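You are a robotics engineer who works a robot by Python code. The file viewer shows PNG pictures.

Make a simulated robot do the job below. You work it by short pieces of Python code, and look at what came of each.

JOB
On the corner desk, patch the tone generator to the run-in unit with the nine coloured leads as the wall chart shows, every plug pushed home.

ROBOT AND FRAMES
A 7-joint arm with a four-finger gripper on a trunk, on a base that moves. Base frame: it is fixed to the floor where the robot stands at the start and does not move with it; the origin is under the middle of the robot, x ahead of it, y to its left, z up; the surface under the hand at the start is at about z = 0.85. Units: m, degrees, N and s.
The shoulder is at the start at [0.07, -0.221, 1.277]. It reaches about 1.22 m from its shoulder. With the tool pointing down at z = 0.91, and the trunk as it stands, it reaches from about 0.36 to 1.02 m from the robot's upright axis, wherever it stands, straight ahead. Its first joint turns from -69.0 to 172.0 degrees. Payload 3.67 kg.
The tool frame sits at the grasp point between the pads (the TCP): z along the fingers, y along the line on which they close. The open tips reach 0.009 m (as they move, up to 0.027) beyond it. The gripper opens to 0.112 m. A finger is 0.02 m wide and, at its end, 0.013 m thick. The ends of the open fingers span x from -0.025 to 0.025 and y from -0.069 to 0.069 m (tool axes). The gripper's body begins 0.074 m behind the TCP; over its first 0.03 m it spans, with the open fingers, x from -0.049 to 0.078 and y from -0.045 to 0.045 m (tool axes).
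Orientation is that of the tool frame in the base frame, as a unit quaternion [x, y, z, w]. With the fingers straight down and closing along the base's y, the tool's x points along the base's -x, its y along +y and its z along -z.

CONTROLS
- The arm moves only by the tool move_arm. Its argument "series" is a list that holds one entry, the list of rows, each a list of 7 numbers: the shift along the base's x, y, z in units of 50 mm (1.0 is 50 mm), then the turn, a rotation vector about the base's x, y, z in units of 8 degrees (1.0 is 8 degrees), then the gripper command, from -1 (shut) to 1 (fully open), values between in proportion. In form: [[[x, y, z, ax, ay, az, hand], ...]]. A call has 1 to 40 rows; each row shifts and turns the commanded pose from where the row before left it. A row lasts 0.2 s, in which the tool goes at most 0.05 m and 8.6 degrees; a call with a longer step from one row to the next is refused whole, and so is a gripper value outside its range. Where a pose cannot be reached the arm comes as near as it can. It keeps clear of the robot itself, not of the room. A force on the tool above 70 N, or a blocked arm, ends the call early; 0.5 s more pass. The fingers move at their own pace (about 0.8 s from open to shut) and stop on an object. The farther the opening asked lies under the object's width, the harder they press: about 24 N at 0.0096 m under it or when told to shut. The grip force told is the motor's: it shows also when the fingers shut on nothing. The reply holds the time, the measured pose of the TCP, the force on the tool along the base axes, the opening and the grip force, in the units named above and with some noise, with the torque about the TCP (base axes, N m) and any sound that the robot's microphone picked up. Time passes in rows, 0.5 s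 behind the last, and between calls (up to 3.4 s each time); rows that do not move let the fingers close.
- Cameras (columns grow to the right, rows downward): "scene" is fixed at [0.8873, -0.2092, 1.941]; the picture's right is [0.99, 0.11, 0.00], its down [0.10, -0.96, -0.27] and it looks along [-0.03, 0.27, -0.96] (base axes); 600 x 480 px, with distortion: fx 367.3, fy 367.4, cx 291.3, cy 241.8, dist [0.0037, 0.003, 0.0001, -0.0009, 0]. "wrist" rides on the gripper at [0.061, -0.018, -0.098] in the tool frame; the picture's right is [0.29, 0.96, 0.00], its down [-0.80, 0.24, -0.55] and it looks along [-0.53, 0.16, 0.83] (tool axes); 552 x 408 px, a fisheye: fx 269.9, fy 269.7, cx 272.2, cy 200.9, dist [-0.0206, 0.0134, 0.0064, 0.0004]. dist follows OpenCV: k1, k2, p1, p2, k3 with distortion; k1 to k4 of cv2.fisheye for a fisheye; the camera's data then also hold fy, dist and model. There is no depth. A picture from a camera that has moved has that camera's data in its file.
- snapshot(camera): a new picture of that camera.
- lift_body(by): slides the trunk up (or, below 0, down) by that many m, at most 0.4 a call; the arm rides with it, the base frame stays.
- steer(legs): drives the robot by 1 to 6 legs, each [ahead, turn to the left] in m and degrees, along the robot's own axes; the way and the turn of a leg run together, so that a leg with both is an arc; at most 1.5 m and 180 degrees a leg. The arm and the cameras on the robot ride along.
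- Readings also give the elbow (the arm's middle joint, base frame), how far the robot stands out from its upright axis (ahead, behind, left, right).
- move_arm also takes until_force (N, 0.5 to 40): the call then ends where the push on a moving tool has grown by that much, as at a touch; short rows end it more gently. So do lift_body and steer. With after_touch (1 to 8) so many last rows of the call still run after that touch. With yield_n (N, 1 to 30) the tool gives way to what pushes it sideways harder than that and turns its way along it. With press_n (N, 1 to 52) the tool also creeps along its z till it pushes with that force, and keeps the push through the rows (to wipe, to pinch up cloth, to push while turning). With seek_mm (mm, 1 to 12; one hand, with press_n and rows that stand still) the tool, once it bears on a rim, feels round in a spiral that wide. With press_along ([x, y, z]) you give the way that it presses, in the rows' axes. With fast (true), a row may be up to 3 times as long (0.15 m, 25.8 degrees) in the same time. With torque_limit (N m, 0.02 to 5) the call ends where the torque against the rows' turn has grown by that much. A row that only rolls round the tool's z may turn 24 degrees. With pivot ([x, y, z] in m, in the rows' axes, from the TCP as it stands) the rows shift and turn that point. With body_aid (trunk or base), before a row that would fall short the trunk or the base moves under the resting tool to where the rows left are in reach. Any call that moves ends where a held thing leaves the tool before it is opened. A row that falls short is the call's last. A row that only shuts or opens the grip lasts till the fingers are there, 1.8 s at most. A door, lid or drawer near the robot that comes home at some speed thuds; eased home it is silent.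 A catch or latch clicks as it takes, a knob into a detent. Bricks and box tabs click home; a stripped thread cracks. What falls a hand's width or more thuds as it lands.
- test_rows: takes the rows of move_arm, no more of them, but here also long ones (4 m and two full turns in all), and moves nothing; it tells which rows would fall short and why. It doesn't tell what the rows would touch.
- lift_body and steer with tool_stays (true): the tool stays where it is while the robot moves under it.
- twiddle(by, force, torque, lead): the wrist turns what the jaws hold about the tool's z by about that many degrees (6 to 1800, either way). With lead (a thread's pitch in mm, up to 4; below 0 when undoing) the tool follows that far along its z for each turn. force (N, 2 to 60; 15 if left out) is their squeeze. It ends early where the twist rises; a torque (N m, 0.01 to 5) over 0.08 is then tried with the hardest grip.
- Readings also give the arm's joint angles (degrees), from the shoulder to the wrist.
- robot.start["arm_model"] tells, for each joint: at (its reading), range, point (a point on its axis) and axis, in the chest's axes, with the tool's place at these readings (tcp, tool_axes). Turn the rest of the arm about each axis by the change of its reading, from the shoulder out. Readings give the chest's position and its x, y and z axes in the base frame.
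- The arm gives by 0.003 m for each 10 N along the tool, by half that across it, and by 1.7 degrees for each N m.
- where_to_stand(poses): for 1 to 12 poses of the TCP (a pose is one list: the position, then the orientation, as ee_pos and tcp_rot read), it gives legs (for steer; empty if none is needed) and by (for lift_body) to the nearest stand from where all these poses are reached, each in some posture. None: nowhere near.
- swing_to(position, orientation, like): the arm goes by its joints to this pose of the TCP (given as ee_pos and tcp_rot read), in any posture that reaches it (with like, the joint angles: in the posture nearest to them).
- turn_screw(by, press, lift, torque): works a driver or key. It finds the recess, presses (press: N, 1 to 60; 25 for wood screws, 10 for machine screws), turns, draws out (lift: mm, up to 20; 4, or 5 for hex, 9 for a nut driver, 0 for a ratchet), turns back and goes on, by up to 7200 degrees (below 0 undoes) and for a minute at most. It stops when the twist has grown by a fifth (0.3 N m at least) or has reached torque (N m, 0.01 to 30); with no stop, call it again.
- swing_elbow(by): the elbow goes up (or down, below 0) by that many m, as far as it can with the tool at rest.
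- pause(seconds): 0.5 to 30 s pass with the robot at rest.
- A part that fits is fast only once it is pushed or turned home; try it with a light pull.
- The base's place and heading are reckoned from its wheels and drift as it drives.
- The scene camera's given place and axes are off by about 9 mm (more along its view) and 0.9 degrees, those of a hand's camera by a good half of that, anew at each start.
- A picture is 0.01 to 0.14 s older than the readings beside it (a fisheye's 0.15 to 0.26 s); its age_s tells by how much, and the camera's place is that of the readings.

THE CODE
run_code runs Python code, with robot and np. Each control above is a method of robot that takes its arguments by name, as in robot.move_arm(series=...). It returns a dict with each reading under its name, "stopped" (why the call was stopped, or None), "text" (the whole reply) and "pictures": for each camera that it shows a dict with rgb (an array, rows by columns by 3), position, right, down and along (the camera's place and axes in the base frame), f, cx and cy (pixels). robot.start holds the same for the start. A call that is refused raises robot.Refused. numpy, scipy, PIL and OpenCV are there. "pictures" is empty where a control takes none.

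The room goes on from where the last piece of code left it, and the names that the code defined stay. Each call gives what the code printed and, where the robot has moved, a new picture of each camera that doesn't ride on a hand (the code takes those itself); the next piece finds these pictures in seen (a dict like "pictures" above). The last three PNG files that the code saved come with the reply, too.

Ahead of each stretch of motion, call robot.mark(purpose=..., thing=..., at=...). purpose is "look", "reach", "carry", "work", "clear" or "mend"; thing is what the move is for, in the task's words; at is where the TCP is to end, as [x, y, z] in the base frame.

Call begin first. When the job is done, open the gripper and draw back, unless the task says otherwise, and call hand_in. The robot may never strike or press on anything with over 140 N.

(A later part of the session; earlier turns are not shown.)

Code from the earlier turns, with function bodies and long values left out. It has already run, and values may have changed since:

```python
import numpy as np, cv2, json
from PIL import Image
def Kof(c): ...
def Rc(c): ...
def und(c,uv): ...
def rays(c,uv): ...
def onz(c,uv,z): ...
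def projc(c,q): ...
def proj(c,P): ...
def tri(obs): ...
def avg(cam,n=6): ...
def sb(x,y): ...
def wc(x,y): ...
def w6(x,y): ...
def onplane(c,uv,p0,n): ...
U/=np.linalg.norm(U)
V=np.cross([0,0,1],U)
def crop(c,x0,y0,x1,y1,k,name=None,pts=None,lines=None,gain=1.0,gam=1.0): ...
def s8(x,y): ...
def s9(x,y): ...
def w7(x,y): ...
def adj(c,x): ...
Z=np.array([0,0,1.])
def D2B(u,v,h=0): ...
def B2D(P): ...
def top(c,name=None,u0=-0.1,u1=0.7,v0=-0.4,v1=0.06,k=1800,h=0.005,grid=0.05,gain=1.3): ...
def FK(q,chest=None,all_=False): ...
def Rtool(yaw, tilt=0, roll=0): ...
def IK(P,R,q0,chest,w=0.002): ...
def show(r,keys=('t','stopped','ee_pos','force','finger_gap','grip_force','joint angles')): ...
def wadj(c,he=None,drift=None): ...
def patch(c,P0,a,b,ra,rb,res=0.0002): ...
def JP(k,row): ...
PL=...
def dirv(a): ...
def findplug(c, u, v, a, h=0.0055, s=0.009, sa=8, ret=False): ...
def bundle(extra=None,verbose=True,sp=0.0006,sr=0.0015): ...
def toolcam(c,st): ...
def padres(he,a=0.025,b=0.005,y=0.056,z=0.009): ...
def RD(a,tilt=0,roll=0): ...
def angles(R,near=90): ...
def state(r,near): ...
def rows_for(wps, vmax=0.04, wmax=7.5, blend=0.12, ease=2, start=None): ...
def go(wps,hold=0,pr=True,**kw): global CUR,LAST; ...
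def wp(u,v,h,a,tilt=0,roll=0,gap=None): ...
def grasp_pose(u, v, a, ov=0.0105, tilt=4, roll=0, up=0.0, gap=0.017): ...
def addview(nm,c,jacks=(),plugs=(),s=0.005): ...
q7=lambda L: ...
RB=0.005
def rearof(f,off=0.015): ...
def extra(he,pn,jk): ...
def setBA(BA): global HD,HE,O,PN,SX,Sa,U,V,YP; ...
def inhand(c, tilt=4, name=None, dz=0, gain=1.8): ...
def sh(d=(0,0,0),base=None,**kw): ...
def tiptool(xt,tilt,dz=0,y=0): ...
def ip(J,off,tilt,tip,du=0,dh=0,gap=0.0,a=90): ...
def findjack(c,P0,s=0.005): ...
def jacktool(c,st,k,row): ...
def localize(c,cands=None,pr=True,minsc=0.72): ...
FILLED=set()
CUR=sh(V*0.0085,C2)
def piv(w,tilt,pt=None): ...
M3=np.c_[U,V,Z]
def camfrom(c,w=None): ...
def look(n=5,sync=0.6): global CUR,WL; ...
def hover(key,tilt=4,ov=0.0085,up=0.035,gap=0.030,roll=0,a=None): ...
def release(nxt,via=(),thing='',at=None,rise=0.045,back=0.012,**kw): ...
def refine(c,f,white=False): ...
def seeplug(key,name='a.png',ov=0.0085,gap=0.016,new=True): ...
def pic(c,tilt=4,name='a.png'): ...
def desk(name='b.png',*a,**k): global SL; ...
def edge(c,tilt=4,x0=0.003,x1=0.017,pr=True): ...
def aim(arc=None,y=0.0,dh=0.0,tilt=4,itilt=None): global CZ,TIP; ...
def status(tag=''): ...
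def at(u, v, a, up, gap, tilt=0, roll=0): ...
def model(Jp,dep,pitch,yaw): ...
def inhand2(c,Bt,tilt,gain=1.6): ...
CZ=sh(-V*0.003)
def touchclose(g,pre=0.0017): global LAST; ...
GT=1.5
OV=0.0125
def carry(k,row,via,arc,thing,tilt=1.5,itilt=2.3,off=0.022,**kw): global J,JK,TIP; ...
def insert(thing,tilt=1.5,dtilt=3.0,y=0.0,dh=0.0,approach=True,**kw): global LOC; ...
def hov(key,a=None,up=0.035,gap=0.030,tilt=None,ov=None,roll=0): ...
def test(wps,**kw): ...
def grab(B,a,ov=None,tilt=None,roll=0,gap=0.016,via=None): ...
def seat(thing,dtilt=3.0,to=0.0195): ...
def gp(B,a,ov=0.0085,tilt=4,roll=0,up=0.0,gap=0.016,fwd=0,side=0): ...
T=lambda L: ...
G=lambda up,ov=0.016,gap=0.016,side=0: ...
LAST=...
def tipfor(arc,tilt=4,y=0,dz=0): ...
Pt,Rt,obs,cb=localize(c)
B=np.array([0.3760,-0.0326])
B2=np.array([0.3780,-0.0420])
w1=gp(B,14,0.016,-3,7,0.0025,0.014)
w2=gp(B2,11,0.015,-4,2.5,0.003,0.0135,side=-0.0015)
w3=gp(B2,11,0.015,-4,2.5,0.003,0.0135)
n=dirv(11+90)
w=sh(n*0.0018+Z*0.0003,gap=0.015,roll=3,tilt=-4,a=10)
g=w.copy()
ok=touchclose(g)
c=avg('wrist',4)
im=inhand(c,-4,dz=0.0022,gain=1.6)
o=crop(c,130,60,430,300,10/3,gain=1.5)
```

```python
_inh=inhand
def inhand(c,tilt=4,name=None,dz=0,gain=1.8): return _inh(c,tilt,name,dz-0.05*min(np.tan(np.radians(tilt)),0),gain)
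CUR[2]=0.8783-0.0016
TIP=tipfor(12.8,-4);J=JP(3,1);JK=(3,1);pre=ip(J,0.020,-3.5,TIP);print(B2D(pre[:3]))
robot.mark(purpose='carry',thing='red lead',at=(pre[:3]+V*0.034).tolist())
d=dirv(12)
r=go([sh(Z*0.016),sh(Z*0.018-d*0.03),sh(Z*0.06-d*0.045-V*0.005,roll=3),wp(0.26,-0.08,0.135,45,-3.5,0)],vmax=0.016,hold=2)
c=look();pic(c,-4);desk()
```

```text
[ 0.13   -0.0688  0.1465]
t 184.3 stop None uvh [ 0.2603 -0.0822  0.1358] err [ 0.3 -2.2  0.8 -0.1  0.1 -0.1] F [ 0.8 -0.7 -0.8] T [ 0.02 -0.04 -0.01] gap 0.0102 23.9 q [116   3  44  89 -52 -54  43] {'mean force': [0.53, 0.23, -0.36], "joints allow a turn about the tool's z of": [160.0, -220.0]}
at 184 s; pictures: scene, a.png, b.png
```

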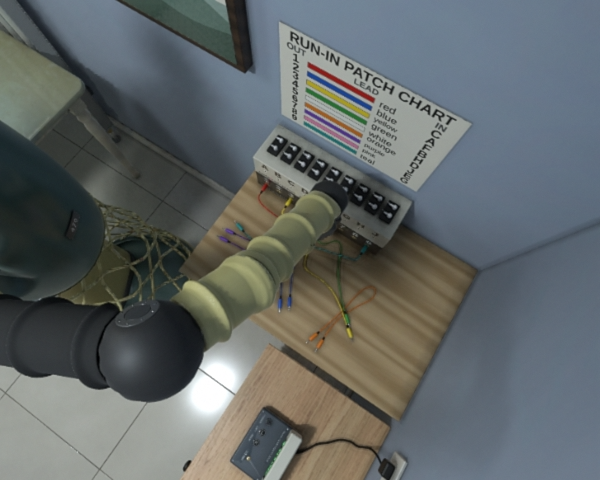

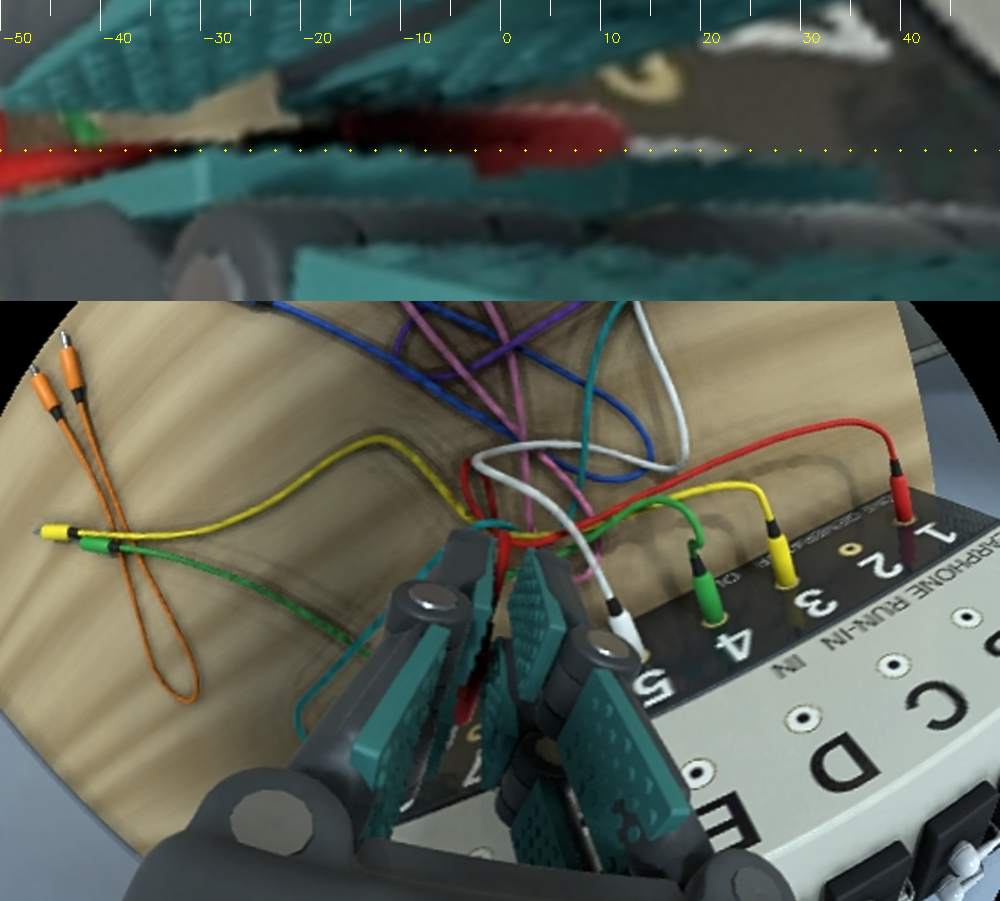

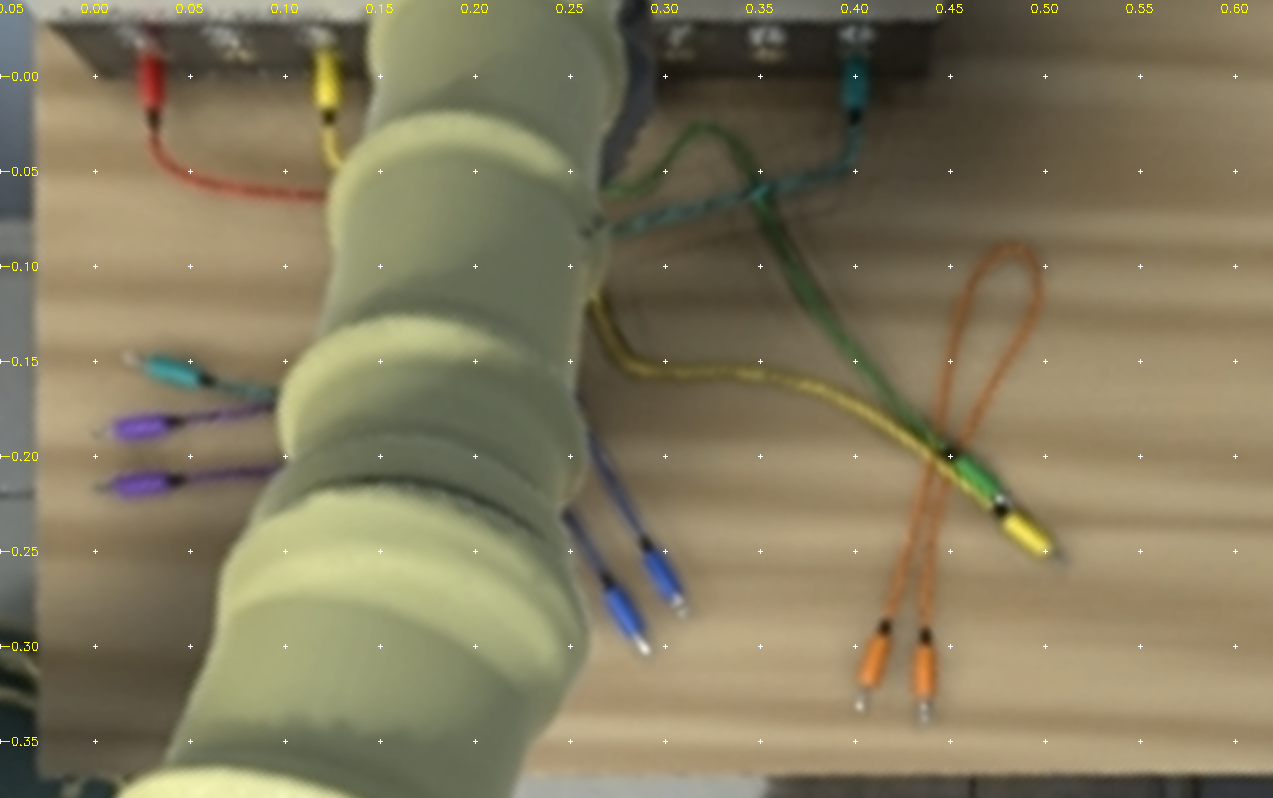

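```python
def arrive(wps,tilt,**kw):
    global LOC
    r=go(wps,hold=2,**kw);c=look(6);pic(c,tilt)
    if r['stopped']: return r
    Pt,Rt,obs,cb=localize(c);LOC=(Pt,Rt);print('offset uvh',(J-Pt-Rt@TIP)@M3*1000,np.round(angles(Rt),1));return r
r=arrive([wp(0.18,-0.078,0.143,78,-3.5),pre],-4,vmax=0.018)
```

```text
t 186.8 stop None uvh [ 0.1308 -0.0696  0.1465] err [ 0.8 -0.8 -0.  -0.1  0.1 -0.3] F [ 0.6  0.6 -0.3] T [-0.01 -0.   -0.01] gap 0.0102 23.5 q [118   0  52 100 -61 -55  17] {'mean force': [0.12, 0.04, -0.12], "joints allow a turn about the tool's z of": [140.0, -190.0]}
jacks [(6, 0, 0.76), (7, 0, 0.81), (8, 0, 0.79), (3, 1, 0.92), (5, 1, 0.94), (6, 1, 0.93), (7, 1, 0.91)] res [-0.   0.2  0.  -0.   0.  -0.   0.  -0.  -0.  -0.  -0.  -0.  -0.  -0. ] x [-0.0001 -0.     -0.0001 -0.0003 -0.0002 -0.    ]
offset uvh [-0.6551 19.554   0.2395] [89.7 -3.5 -0.3]
at 187 s; pictures: scene, a.png
```

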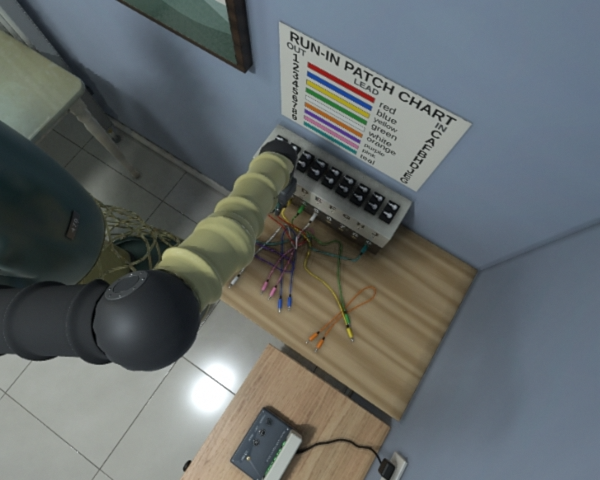

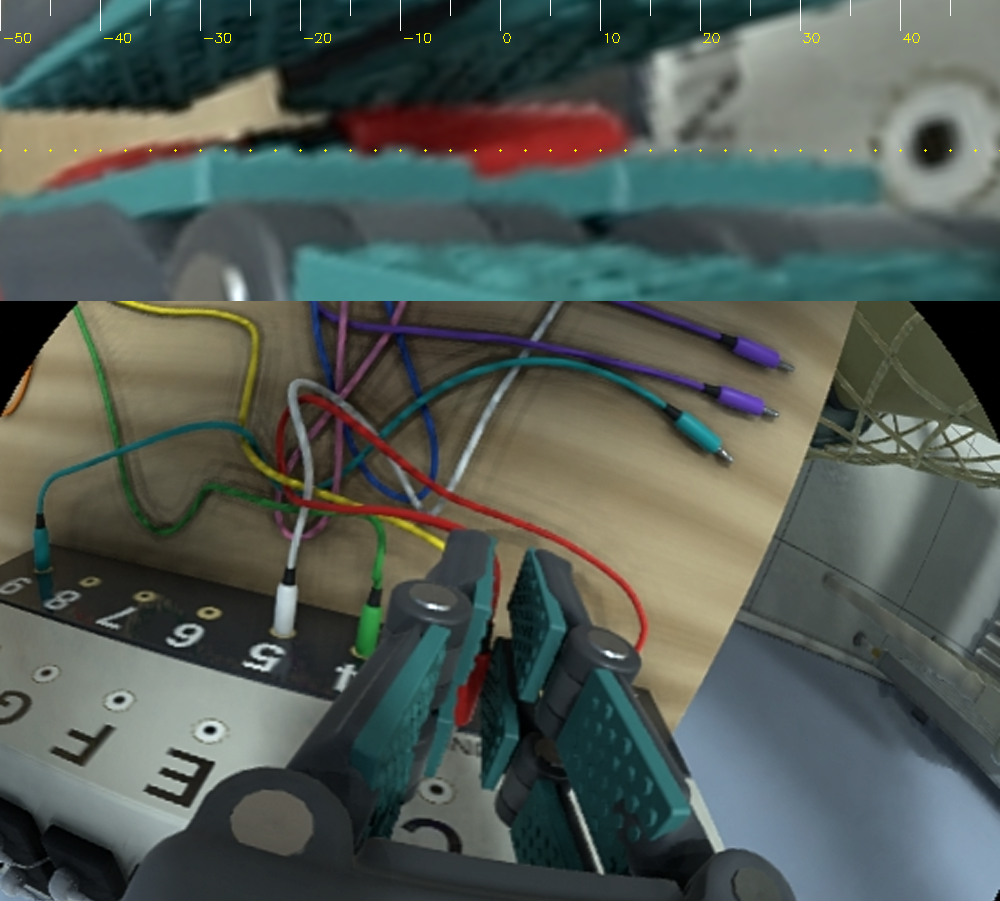

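```python
GRIPPT=tiptool(-0.008,-4)
aim(12.7,y=-0.0002,tilt=-4,itilt=-3.8);ok=insert('red lead',tilt=-4,dtilt=0.6);print(ok)
```

```text
second look [ 0.   6.  -0.8] 6
stopped at -2.6 F [ 0.429  -2.5896  0.2   ] 0.0102 stopped in row 5: the force on the tool changed by as much as was asked; the commanded pose now lies on the row's line, as far along as the tool got
 tip-jack [ 1.3 -0.1 -1.9] 6
False
at 190 s; pictures: scene, c.png, b.png
```

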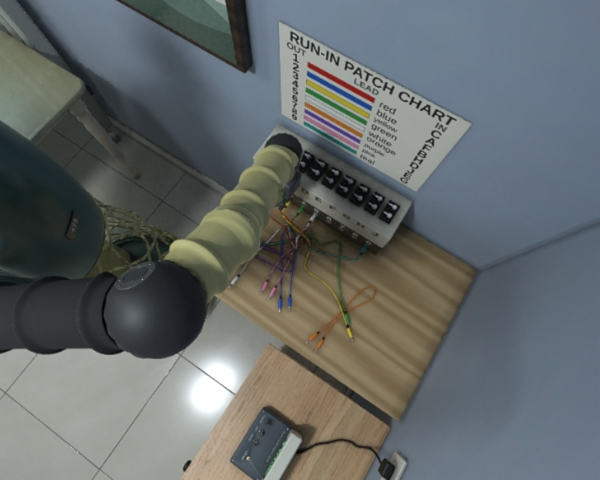

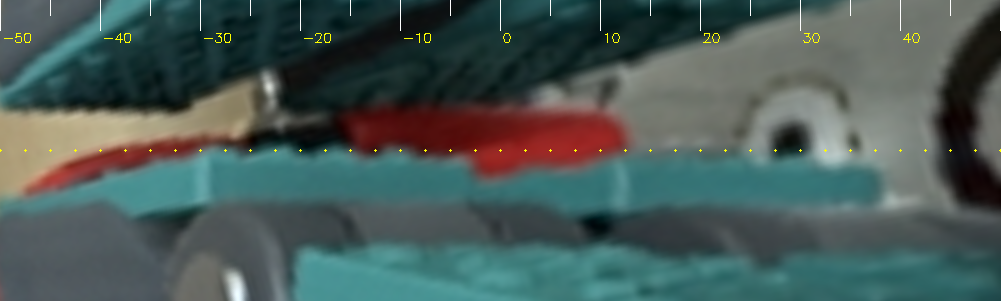

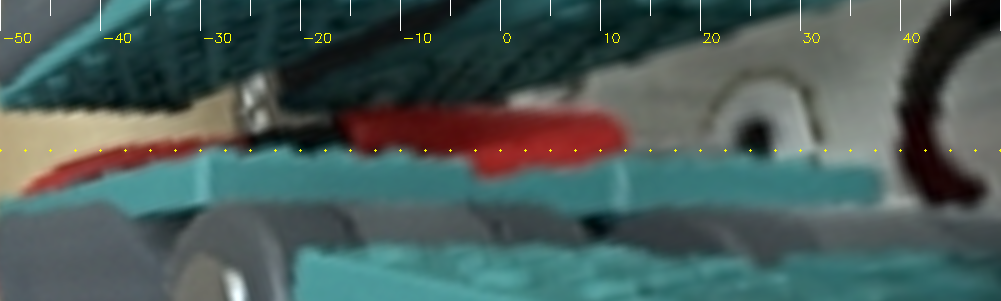

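```python
def retry(thing,du,dh,tilt,dtilt,dv=0.0):
    CZ[:3]+=U*du+Z*dh+V*dv
    r=go([sh(-V*0.0015),sh(-V*0.003,CZ)],vmax=0.002,ease=0,blend=0,hold=3,pr=False)
    c,d=status('again');inhand(c,tilt,name='c.png',gain=1.6)
    if d is not None: CZ[:3]-=(U*d[0]+Z*d[2])*0.0006
    return insert(thing,tilt=tilt,dtilt=dtilt,approach=False)
ok=retry('red lead',-0.0012,0.0017,-4,0.6,dv=-0.0015);print(ok)
```

```text
again tip-jack [-1.5 -1.7  1.5] 4
stopped at 2.1 F [ 0.5066 -1.426   1.9   ] 0.0095 stopped in row 5: the force on the tool changed by as much as was asked; the commanded pose now lies on the row's line, as far along as the tool got
 tip-jack [-0.4  1.7  0.8] 6
False
at 192 s; pictures: scene, c.png, b.png
```

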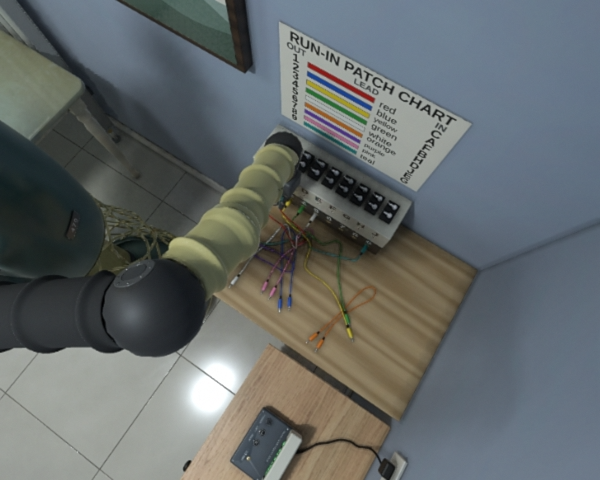

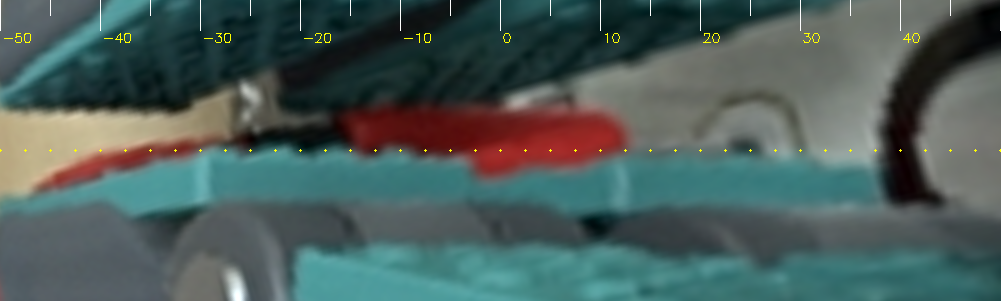

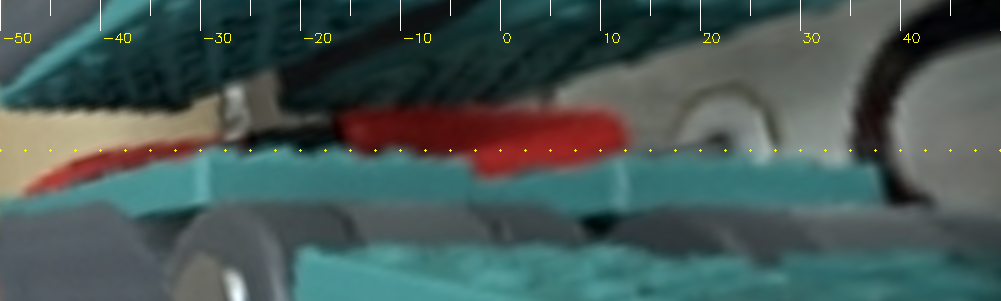

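```python
CZ[:3]+=Z*0.0007-U*0.0004
r=go([sh(V*0.0025,CZ),sh(V*0.007,CZ)],vmax=0.0015,ease=0,blend=0,until_force=8)
c,d=status();inhand(c,-4,name='c.png',gain=1.6)
if not r['stopped'] and r['finger_gap']>0.009:
    ok=seat('red lead',dtilt=0.6);inhand(WL,-4,name='b.png',gain=1.6);print(ok)
```

```text
t 193.6 stop None uvh [ 0.1295 -0.0424  0.1472] err [ 0.8  0.  -0.5 -0.3 -0.1 -0.2] F [ 0.7 -2.6  0.5] T [-0.03  0.02  0.02] gap 0.0095 24.4 q [117  -2  53  96 -60 -57  16] {"joints allow a turn about the tool's z of": [130.0, -190.0]}
 tip-jack [-0.5  4.7  1.1] 6
push F [  0.4 -16.2   0.2] T [-0.41 -0.02  0.  ] heard snap gap 0.0095
pushed tip-jack [-0.2 14.   0.5] 7
pull F [ 2.5  5.  -2.7] heard None
pulled tip-jack [-0.2 13.8  1. ] 7
True
at 197 s; pictures: scene, c.png, b.png
```

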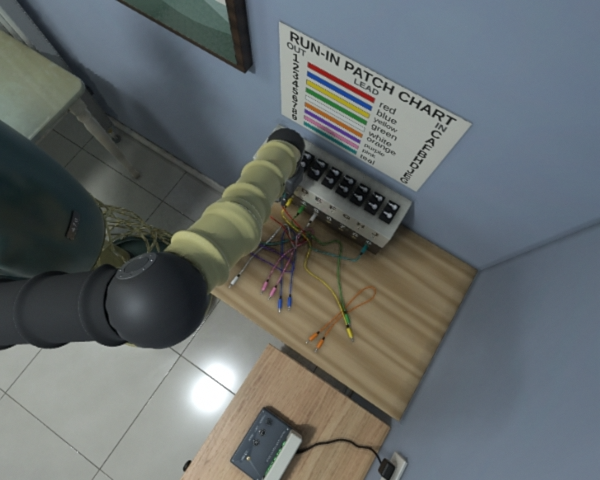

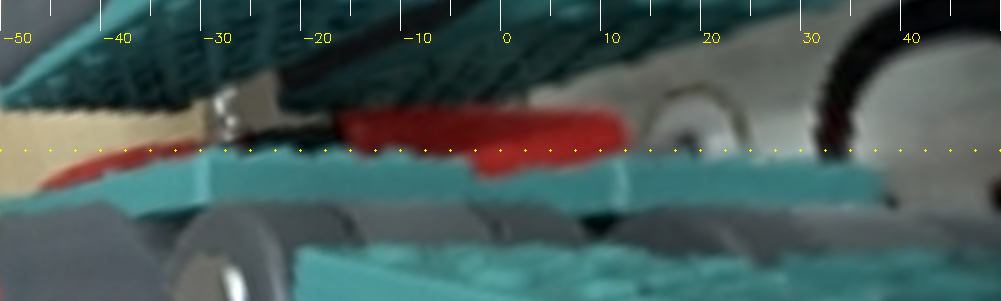

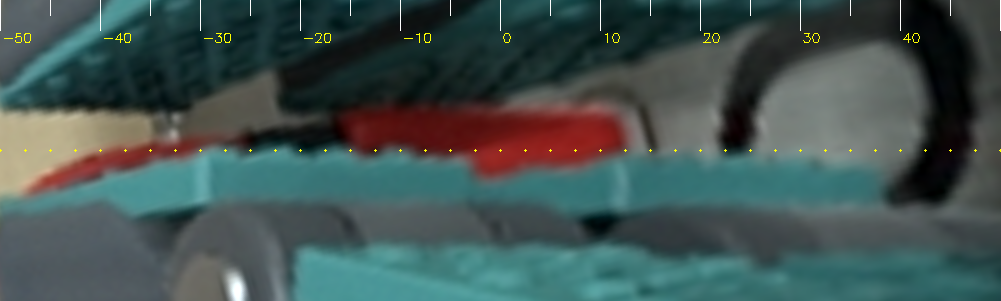

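```python
def insert(thing,tilt=1.5,dtilt=3.0,y=0.0,dh=0.0006,approach=True,**kw):
    global LOC
    if approach:
        robot.mark(purpose='work',thing=thing,at=(CZ[:3]+V*0.014).tolist())
        r=go([sh(-V*0.012,CZ),sh(-V*0.0045,CZ)],vmax=0.008,ease=1,hold=3,pr=False)
        c=avg('wrist',5);Pt,Rt,obs,cb=localize(c,pr=False)
        if len(obs)>=2:
            e=(J+Z*dh-Pt-Rt@TIP)@M3;print('second look',(e*1000).round(1),len(obs));e[1]-=0.0045;e=np.sign(e)*np.maximum(abs(e)-0.0004,0)*0.7;CZ[:3]+=M3@np.clip(e,-0.002,0.002)
        inhand(c,tilt,name='c.png',gain=1.6)
    r=go([sh(-V*0.002,CZ),sh(V*0.006,CZ)],vmax=0.002,ease=0,blend=0,until_force=7,hold=0,pr=False)
    if r['stopped'] or r['finger_gap']<0.009:
        dep=(CUR[:3]-CZ[:3])@V;CUR[:]=sh(V*dep,CZ);print('stopped at',round(dep*1000,1),'F',np.array(r['force'])@M3,r['finger_gap'],r['stopped']);c,d=status();inhand(c,tilt,name='b.png',gain=1.6);return False
    print('in 6mm F',(np.array(r['force'])@M3).round(1),r['finger_gap'])
    ok=seat(thing,dtilt=dtilt,**kw);inhand(WL,tilt,name='b.png',gain=1.6);return ok
desk('b.png',-0.05,0.6,-0.38,0.04,2200)
for k,s in dict(blue_l=(0.28,-0.282,299),blue_r=(0.30,-0.262,298),pink_l=(0.21,-0.265,275),pink_r=(0.24,-0.265,274),orange_l=(0.41,-0.308,248),orange_r=(0.437,-0.313,270)).items():
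    f=findplug(SL,*s,h=RB,s=0.006);PL[k]=f[:3];print(k,np.round(f,4))
```

```text
blue_l [  0.2777  -0.2813 299.849    0.761 ]
blue_r [  0.2981  -0.262  298.972    0.7549]
pink_l [  0.212   -0.2642 280.1494   0.7692]
pink_r [  0.241   -0.2645 275.8266   0.7526]
orange_l [  0.41    -0.3072 253.3252   0.7002]
orange_r [  0.4363  -0.3127 268.1738   0.6844]
at 197 s; pictures: b.png
```

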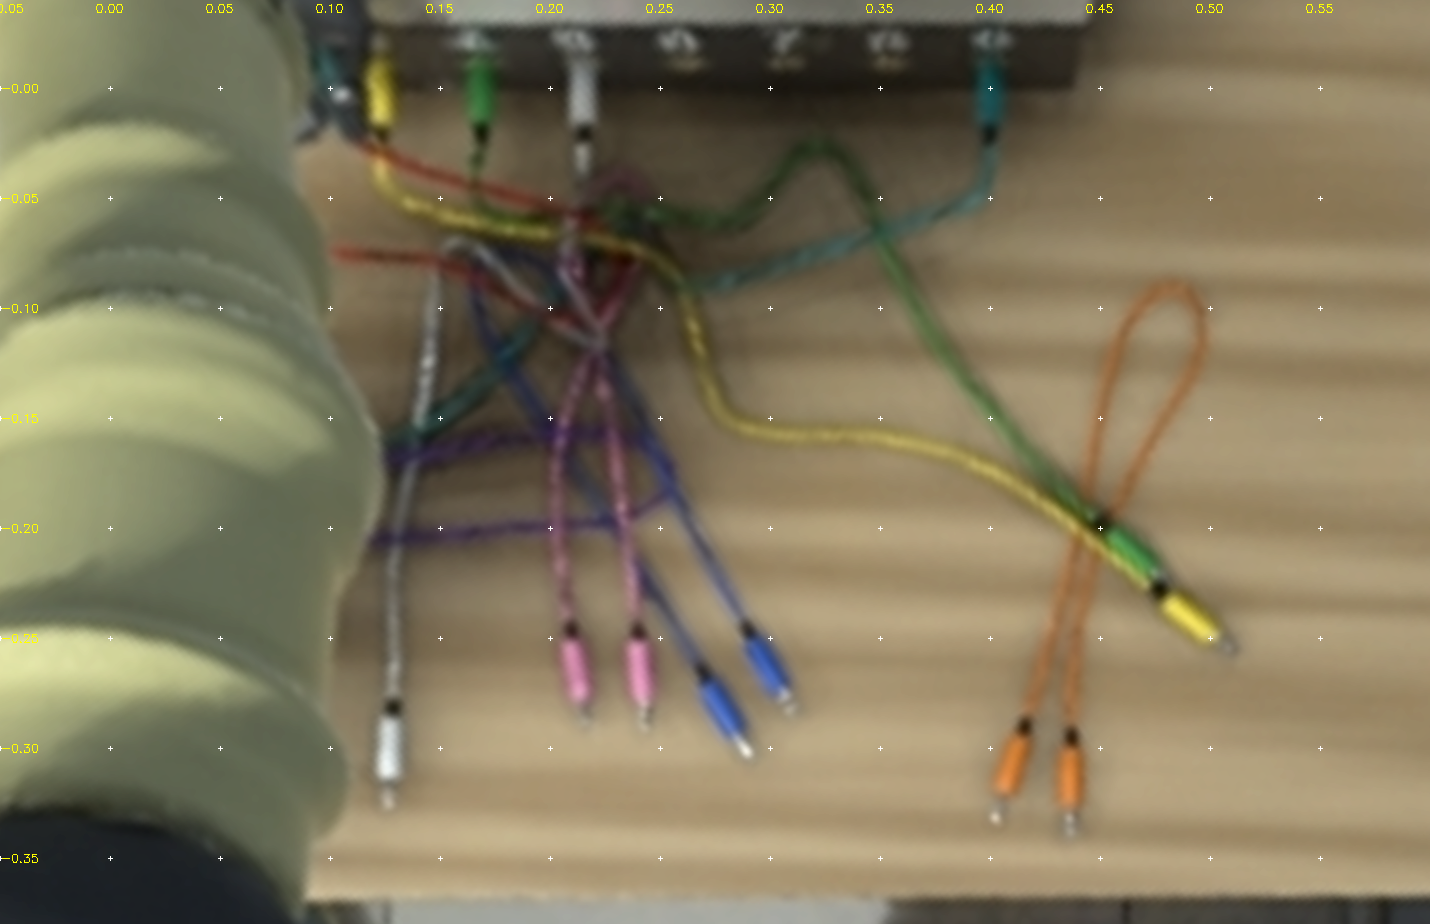

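```python
GRIPPT=tiptool(-0.006,1.5)
Bp=rearof(PL['purple_n'],0.0133);ap=PL['purple_n'][2]
h=gp(Bp,ap,OV,GT,0,0.04,0.030,fwd=0.012)
r=release(h,[wp(0.09,-0.13,0.16,125,0,0,0.03)],('red lead','purple lead'),at=gp(Bp,ap,OV,GT)[:3],rise=0.022,back=0.015,vmax=0.035,hold=2)
B,a=seeplug('purple_n',ov=OV);top(camfrom(WL),'b.png',-0.02,0.14,-0.24,-0.11,5500,RB,0.01);0
```

```text
t 201.8 stop None uvh [ 0.0377 -0.183   0.0678] err [ 0.8 -0.5  0.5 -0.2 -0.1 -0.3] F [-0.5  0.3  0.4] T [0.02 0.04 0.01] gap 0.0299 0.0 q [111   8  53 120 -86 -50 -58] {'mean force': [-0.47, -0.09, -0.15], "joints allow a turn about the tool's z of": [250.0, -110.0]}
purple_n B [ 0.038  -0.1814] a 190.2 sleeve 9.8 expected [ 0.0358 -0.1827] 189.3
at 202 s; pictures: scene, a.png, b.png
```

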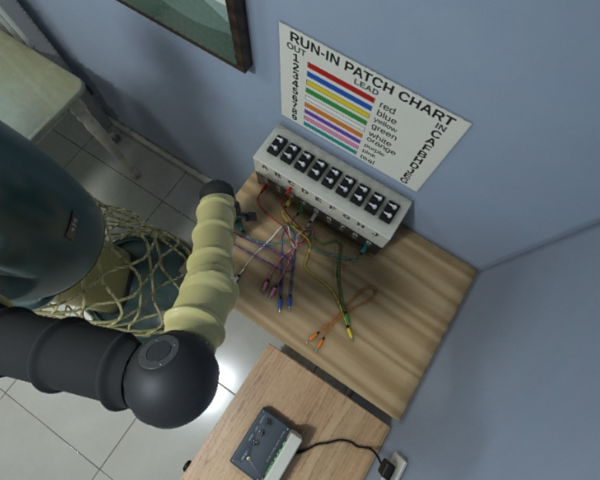

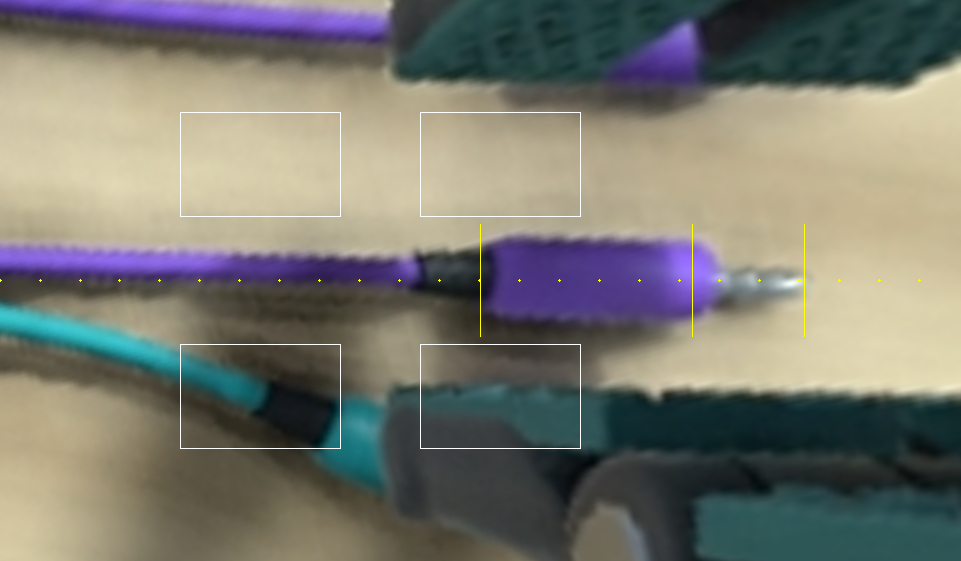

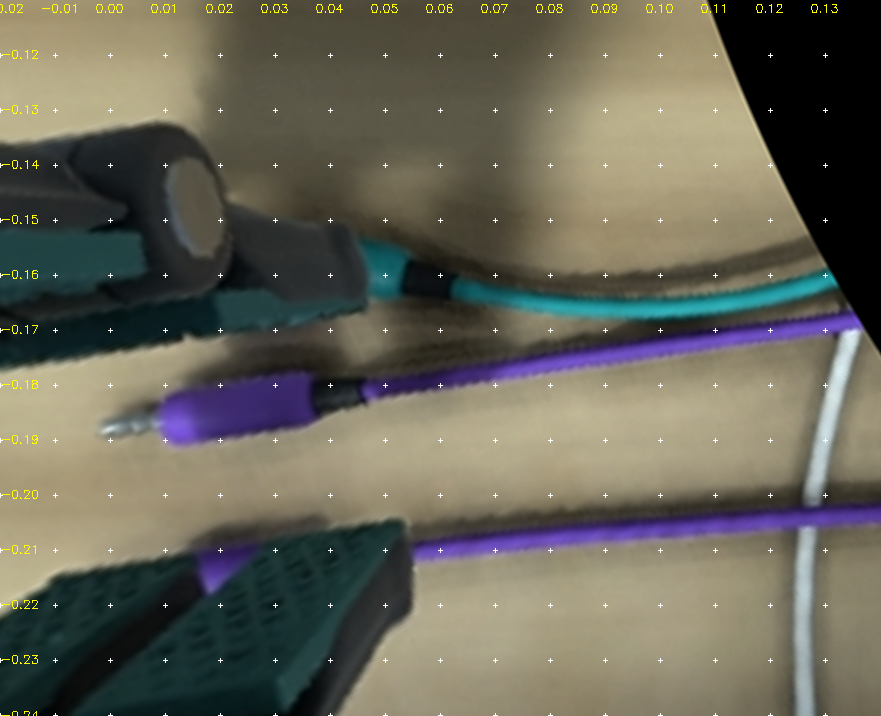

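```python
a=189.2
G=lambda up,fwd,gap=0.0155:gp(B,a,OV,GT,0,up,gap,fwd=fwd)
r=go([G(0.02,0.045,0.018),G(0.003,0.045),G(0.003,0.03),G(0.003,0.0)],vmax=0.011,hold=2)
c=look();im=inhand(c,GT,dz=0.003,gain=1.5);o=crop(c,130,60,430,300,10/3,gain=1.4);Image.fromarray(np.vstack([im[:,:1000],o[:,:1000]])).save('a.png')
```

```text
t 204.5 stop None uvh [ 0.0515 -0.1805  0.0316] err [ 0.5 -1.2  1.3 -0.1 -0.1 -0.1] F [-0.2 -0.3  1.1] T [ 0.02  0.01 -0.01] gap 0.016 0.1 q [108   7  50 118 -88 -48 -58] {'mean force': [0.2, 0.11, 0.97], "joints allow a turn about the tool's z of": [230.0, -110.0]}
at 205 s; pictures: scene, a.png
```

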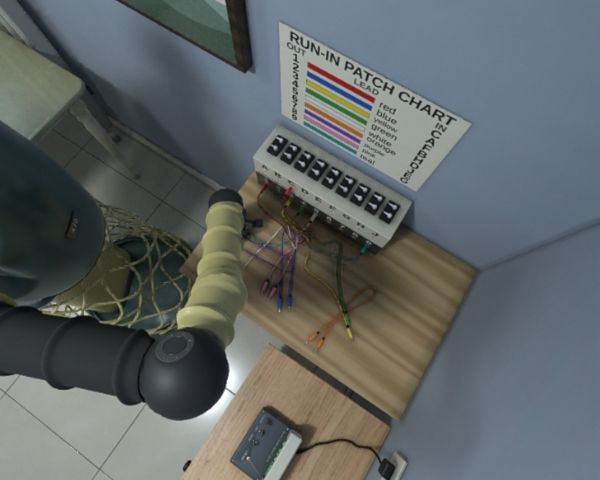

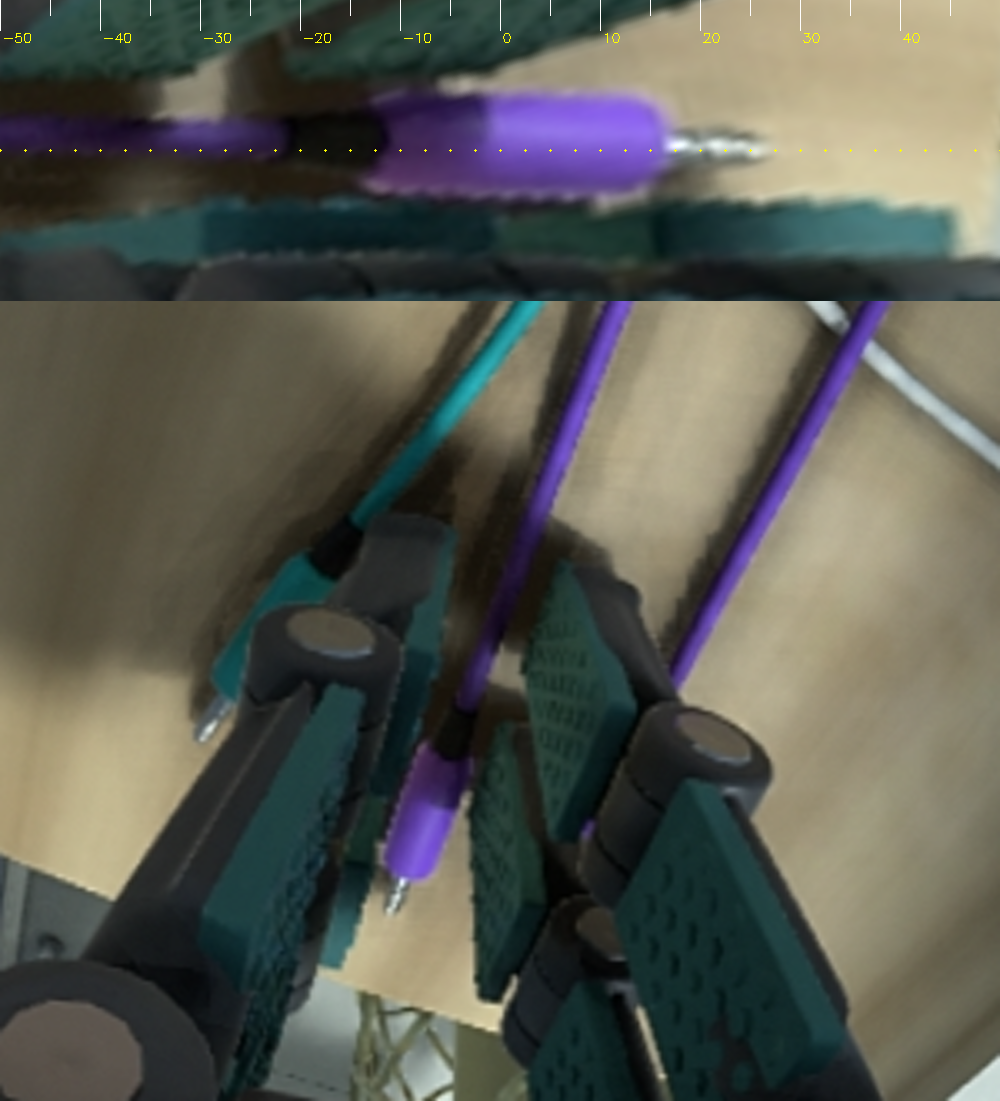

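```python
def carry(k,row,via,arc,thing,tilt=1.5,itilt=2.3,off=0.022,dz=0,**kw):
    global TIP,J,JK
    TIP=tipfor(arc,tilt,0,dz);J=JP(k,row);JK=(k,row);pre=ip(J,off,itilt,TIP,dh=0.0003,a=90+360*round((via[-1][3]-90)/360))
    robot.mark(purpose='carry',thing=thing,at=(pre[:3]+V*(off+0.014)).tolist())
    kw.setdefault('vmax',0.028)
    return arrive([sh(Z*0.028)]+list(via)+[pre],tilt,**kw)
g=sh(dirv(a+90)*0.001);g[2]=gp(B,a,OV,GT)[2]
ok=touchclose(g);c=avg('wrist',4);inhand(c,GT,name='c.png',gain=1.3);print(ok)
if ok: r=carry(7,0,[wp(0.08,-0.195,0.11,180,1.5),wp(0.21,-0.19,0.16,135,2),wp(0.305,-0.125,0.11,94,2.3)],17.5,'purple lead');desk()
```

```text
touch dz -0.0 F [0.4, -0.6, 1.3]
gap 0.01 23.5 F [-0.34, 0.22, 2.82] z 0.8771
True
t 211.6 stop None uvh [ 0.3106 -0.0769  0.0601] err [ 0.6  1.1 -0.6 -0.2  0.  -0.3] F [ 0.4 -0.4 -0.3] T [-0.02  0.01 -0.01] gap 0.0094 24.0 q [108   6  45  85 -63 -50   0] {'mean force': [0.11, 0.23, 0.1], "joints allow a turn about the tool's z of": [210.0, -170.0]}
jacks [(2, 0, 0.77), (7, 0, 0.76)] res [-0.   0.2  0.  -0.1] x [-0.0005  0.0009  0.     -0.0006 -0.0001  0.0018]
offset uvh [-0.5135 22.1098 -0.3574] [89.7  2.2 -0.4]
at 212 s; pictures: scene, c.png, a.png, b.png
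```

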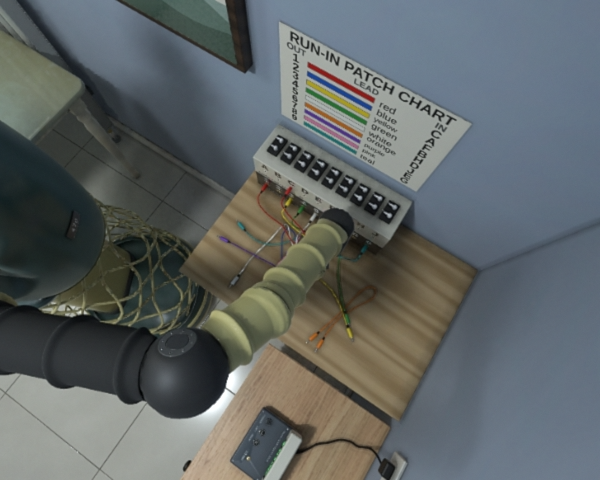

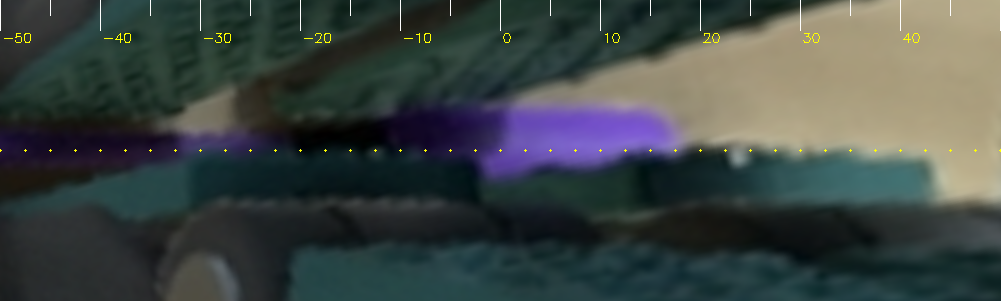

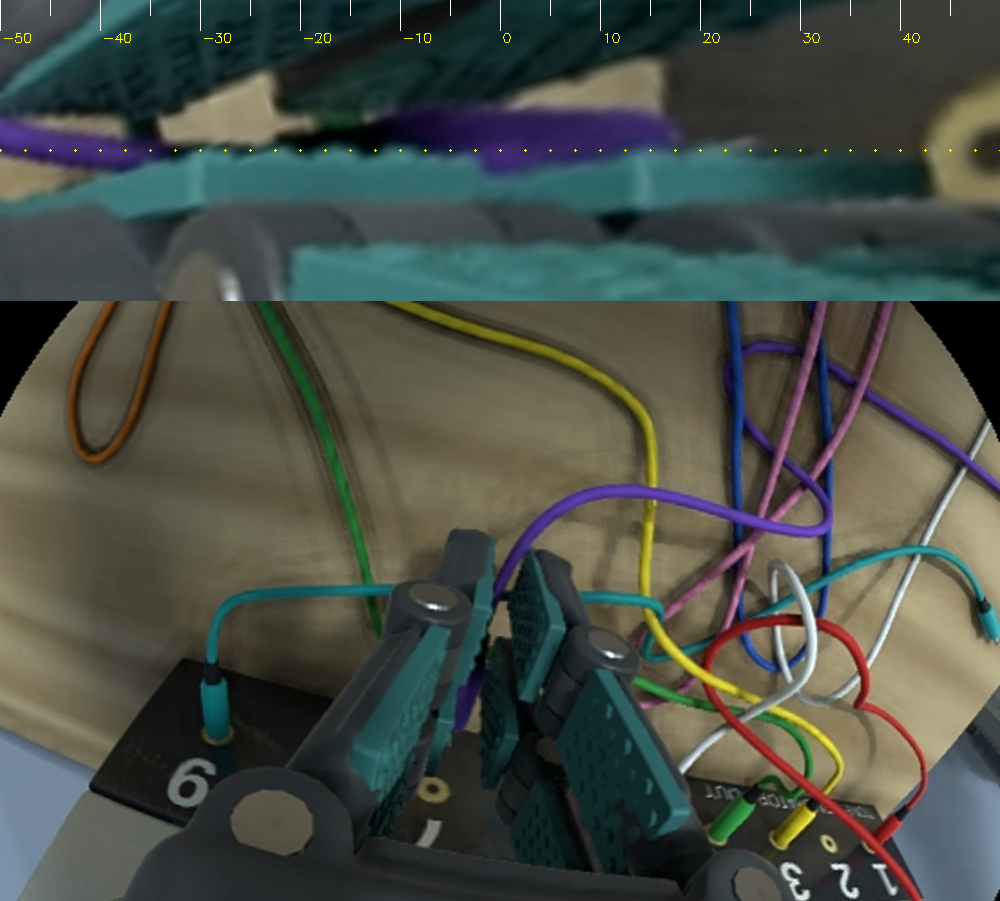

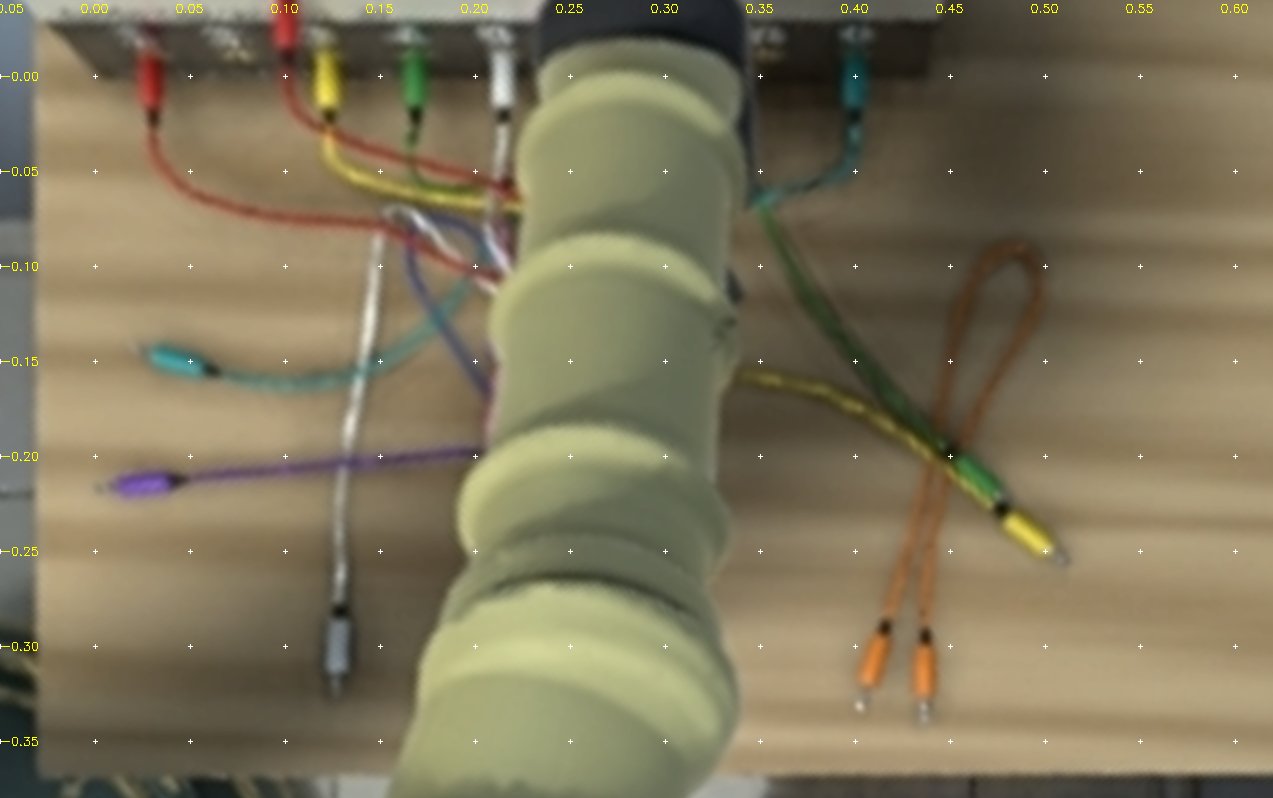

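```python
aim(17.7,y=-0.0005,tilt=1.5,dh=0.0005);ok=insert('purple lead');print(ok)
```

```text
second look [-0.1  4.5  0.2] 2
in 6mm F [ 1.4 -3.   1. ] 0.0094
push F [ -0.8 -13.9   0.5] T [-0.07  0.09  0.13] heard snap gap 0.0094
pushed tip-jack [ 0.2 16.1  1.6] 3
pull F [ 2.2  4.2 -0.3] heard None
pulled tip-jack [ 0.2 17.   2.9] 3
True
at 218 s; pictures: scene, c.png, b.png
```

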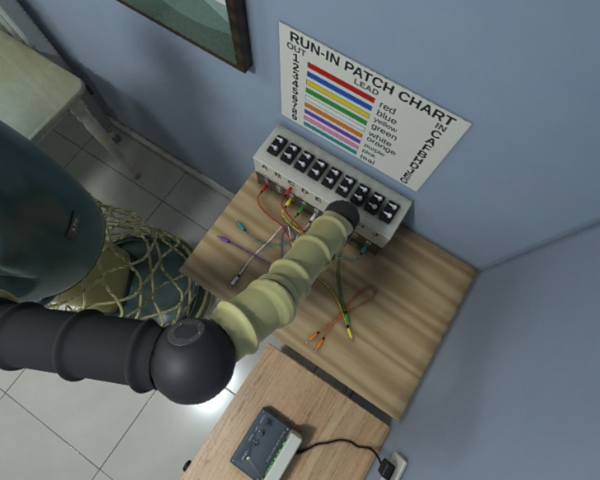

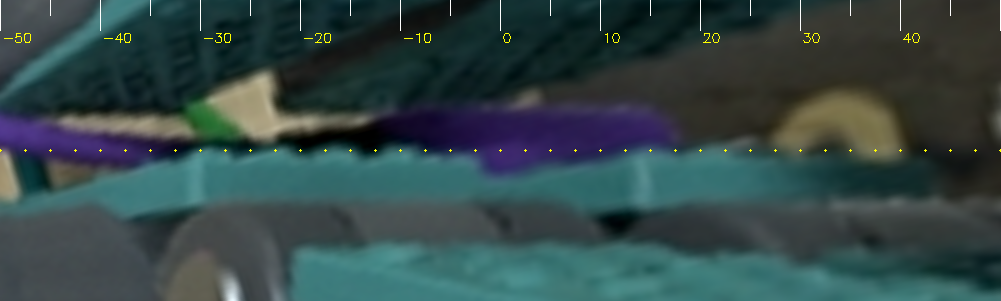

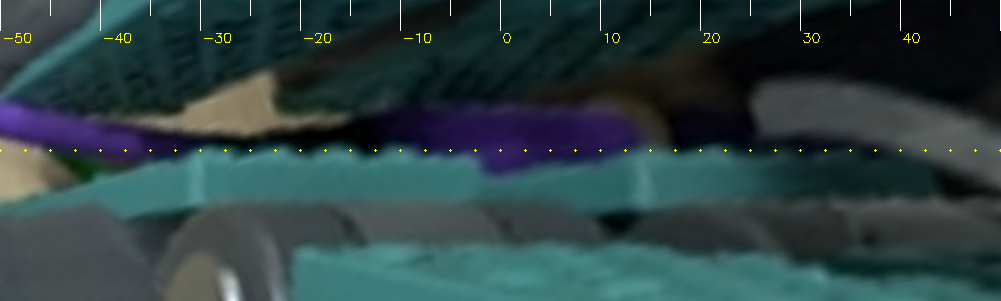

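```python
h=hov('pink_l',-80);via=[wp(0.29,-0.15,0.125,45,2,0,0.03),wp(0.215,-0.225,0.10,-65,1.5,0,0.03)]
t=test([sh(Z*0.045-V*0.012)]+via+[h,hov('pink_l',-80,up=0)]);print(t)
if t.startswith('every'):
    r=release(h,via,('purple lead','pink lead'),at=hov('pink_l',-80,up=0)[:3],vmax=0.04,hold=2)
    PL['pink_l']=(PL['pink_l'][0],PL['pink_l'][1],-80.);B,a=seeplug('pink_l',ov=OV)
```

```text
every row is in reach
t 224.5 stop None uvh [ 0.2062 -0.2377  0.0618] err [-1.2  0.5 -0.5 -0.4  0.  -0.3] F [-0.5 -0.1  0.3] T [ 0.   -0.01  0.01] gap 0.0301 0.1 q [131 -13  16 113 -14 -18 142] {'mean force': [0.0, -0.12, 0.14], "joints allow a turn about the tool's z of": [40.0, -360.0]}
pink_l B [ 0.2103 -0.2501] a -84.8 sleeve 10.4 expected [ 0.2097 -0.2511] -80.0
at 225 s; pictures: scene, a.png
```

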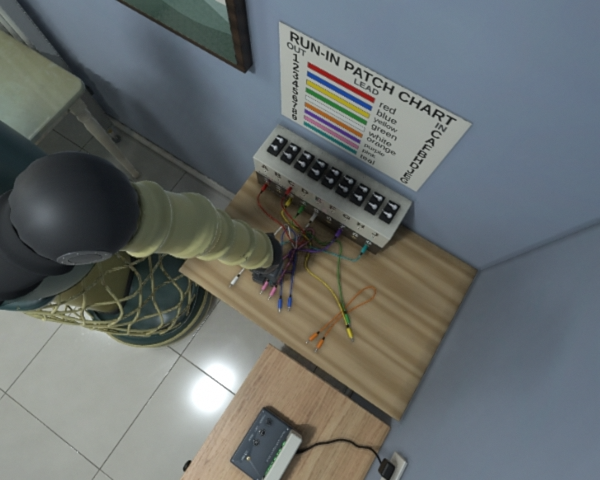

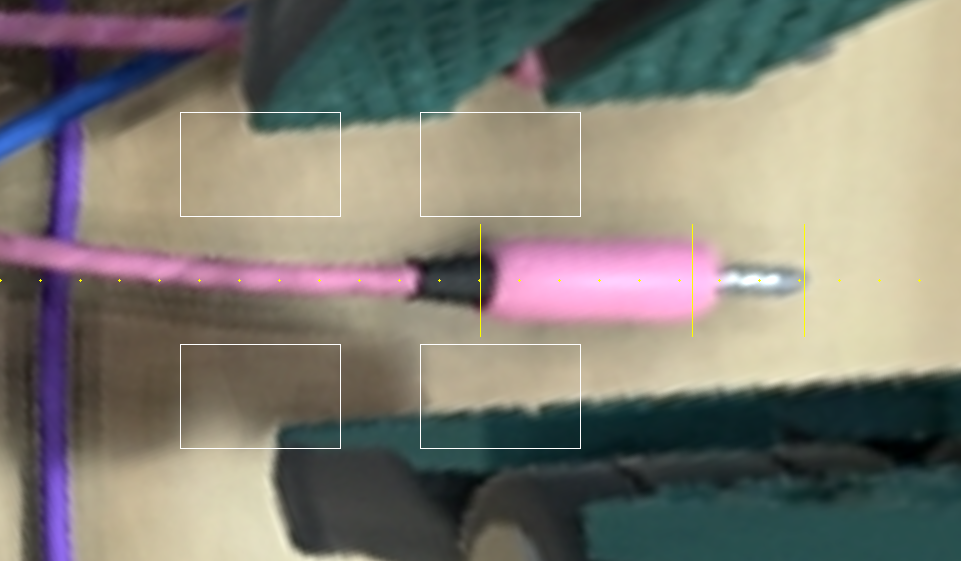

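```python
print(CUR, B, a, FILLED)
import inspect
desk('b.png',-0.05,0.6,-0.38,0.05,1800)
```

```text
[  0.8055  -0.0137   0.912  -80.       1.5      0.       0.03  ] [ 0.2103 -0.2501] -84.78636392073099 {(9, 0), (4, 0), (3, 1), (7, 0), (3, 0), (5, 0), (1, 0)}
at 225 s; pictures: b.png
```

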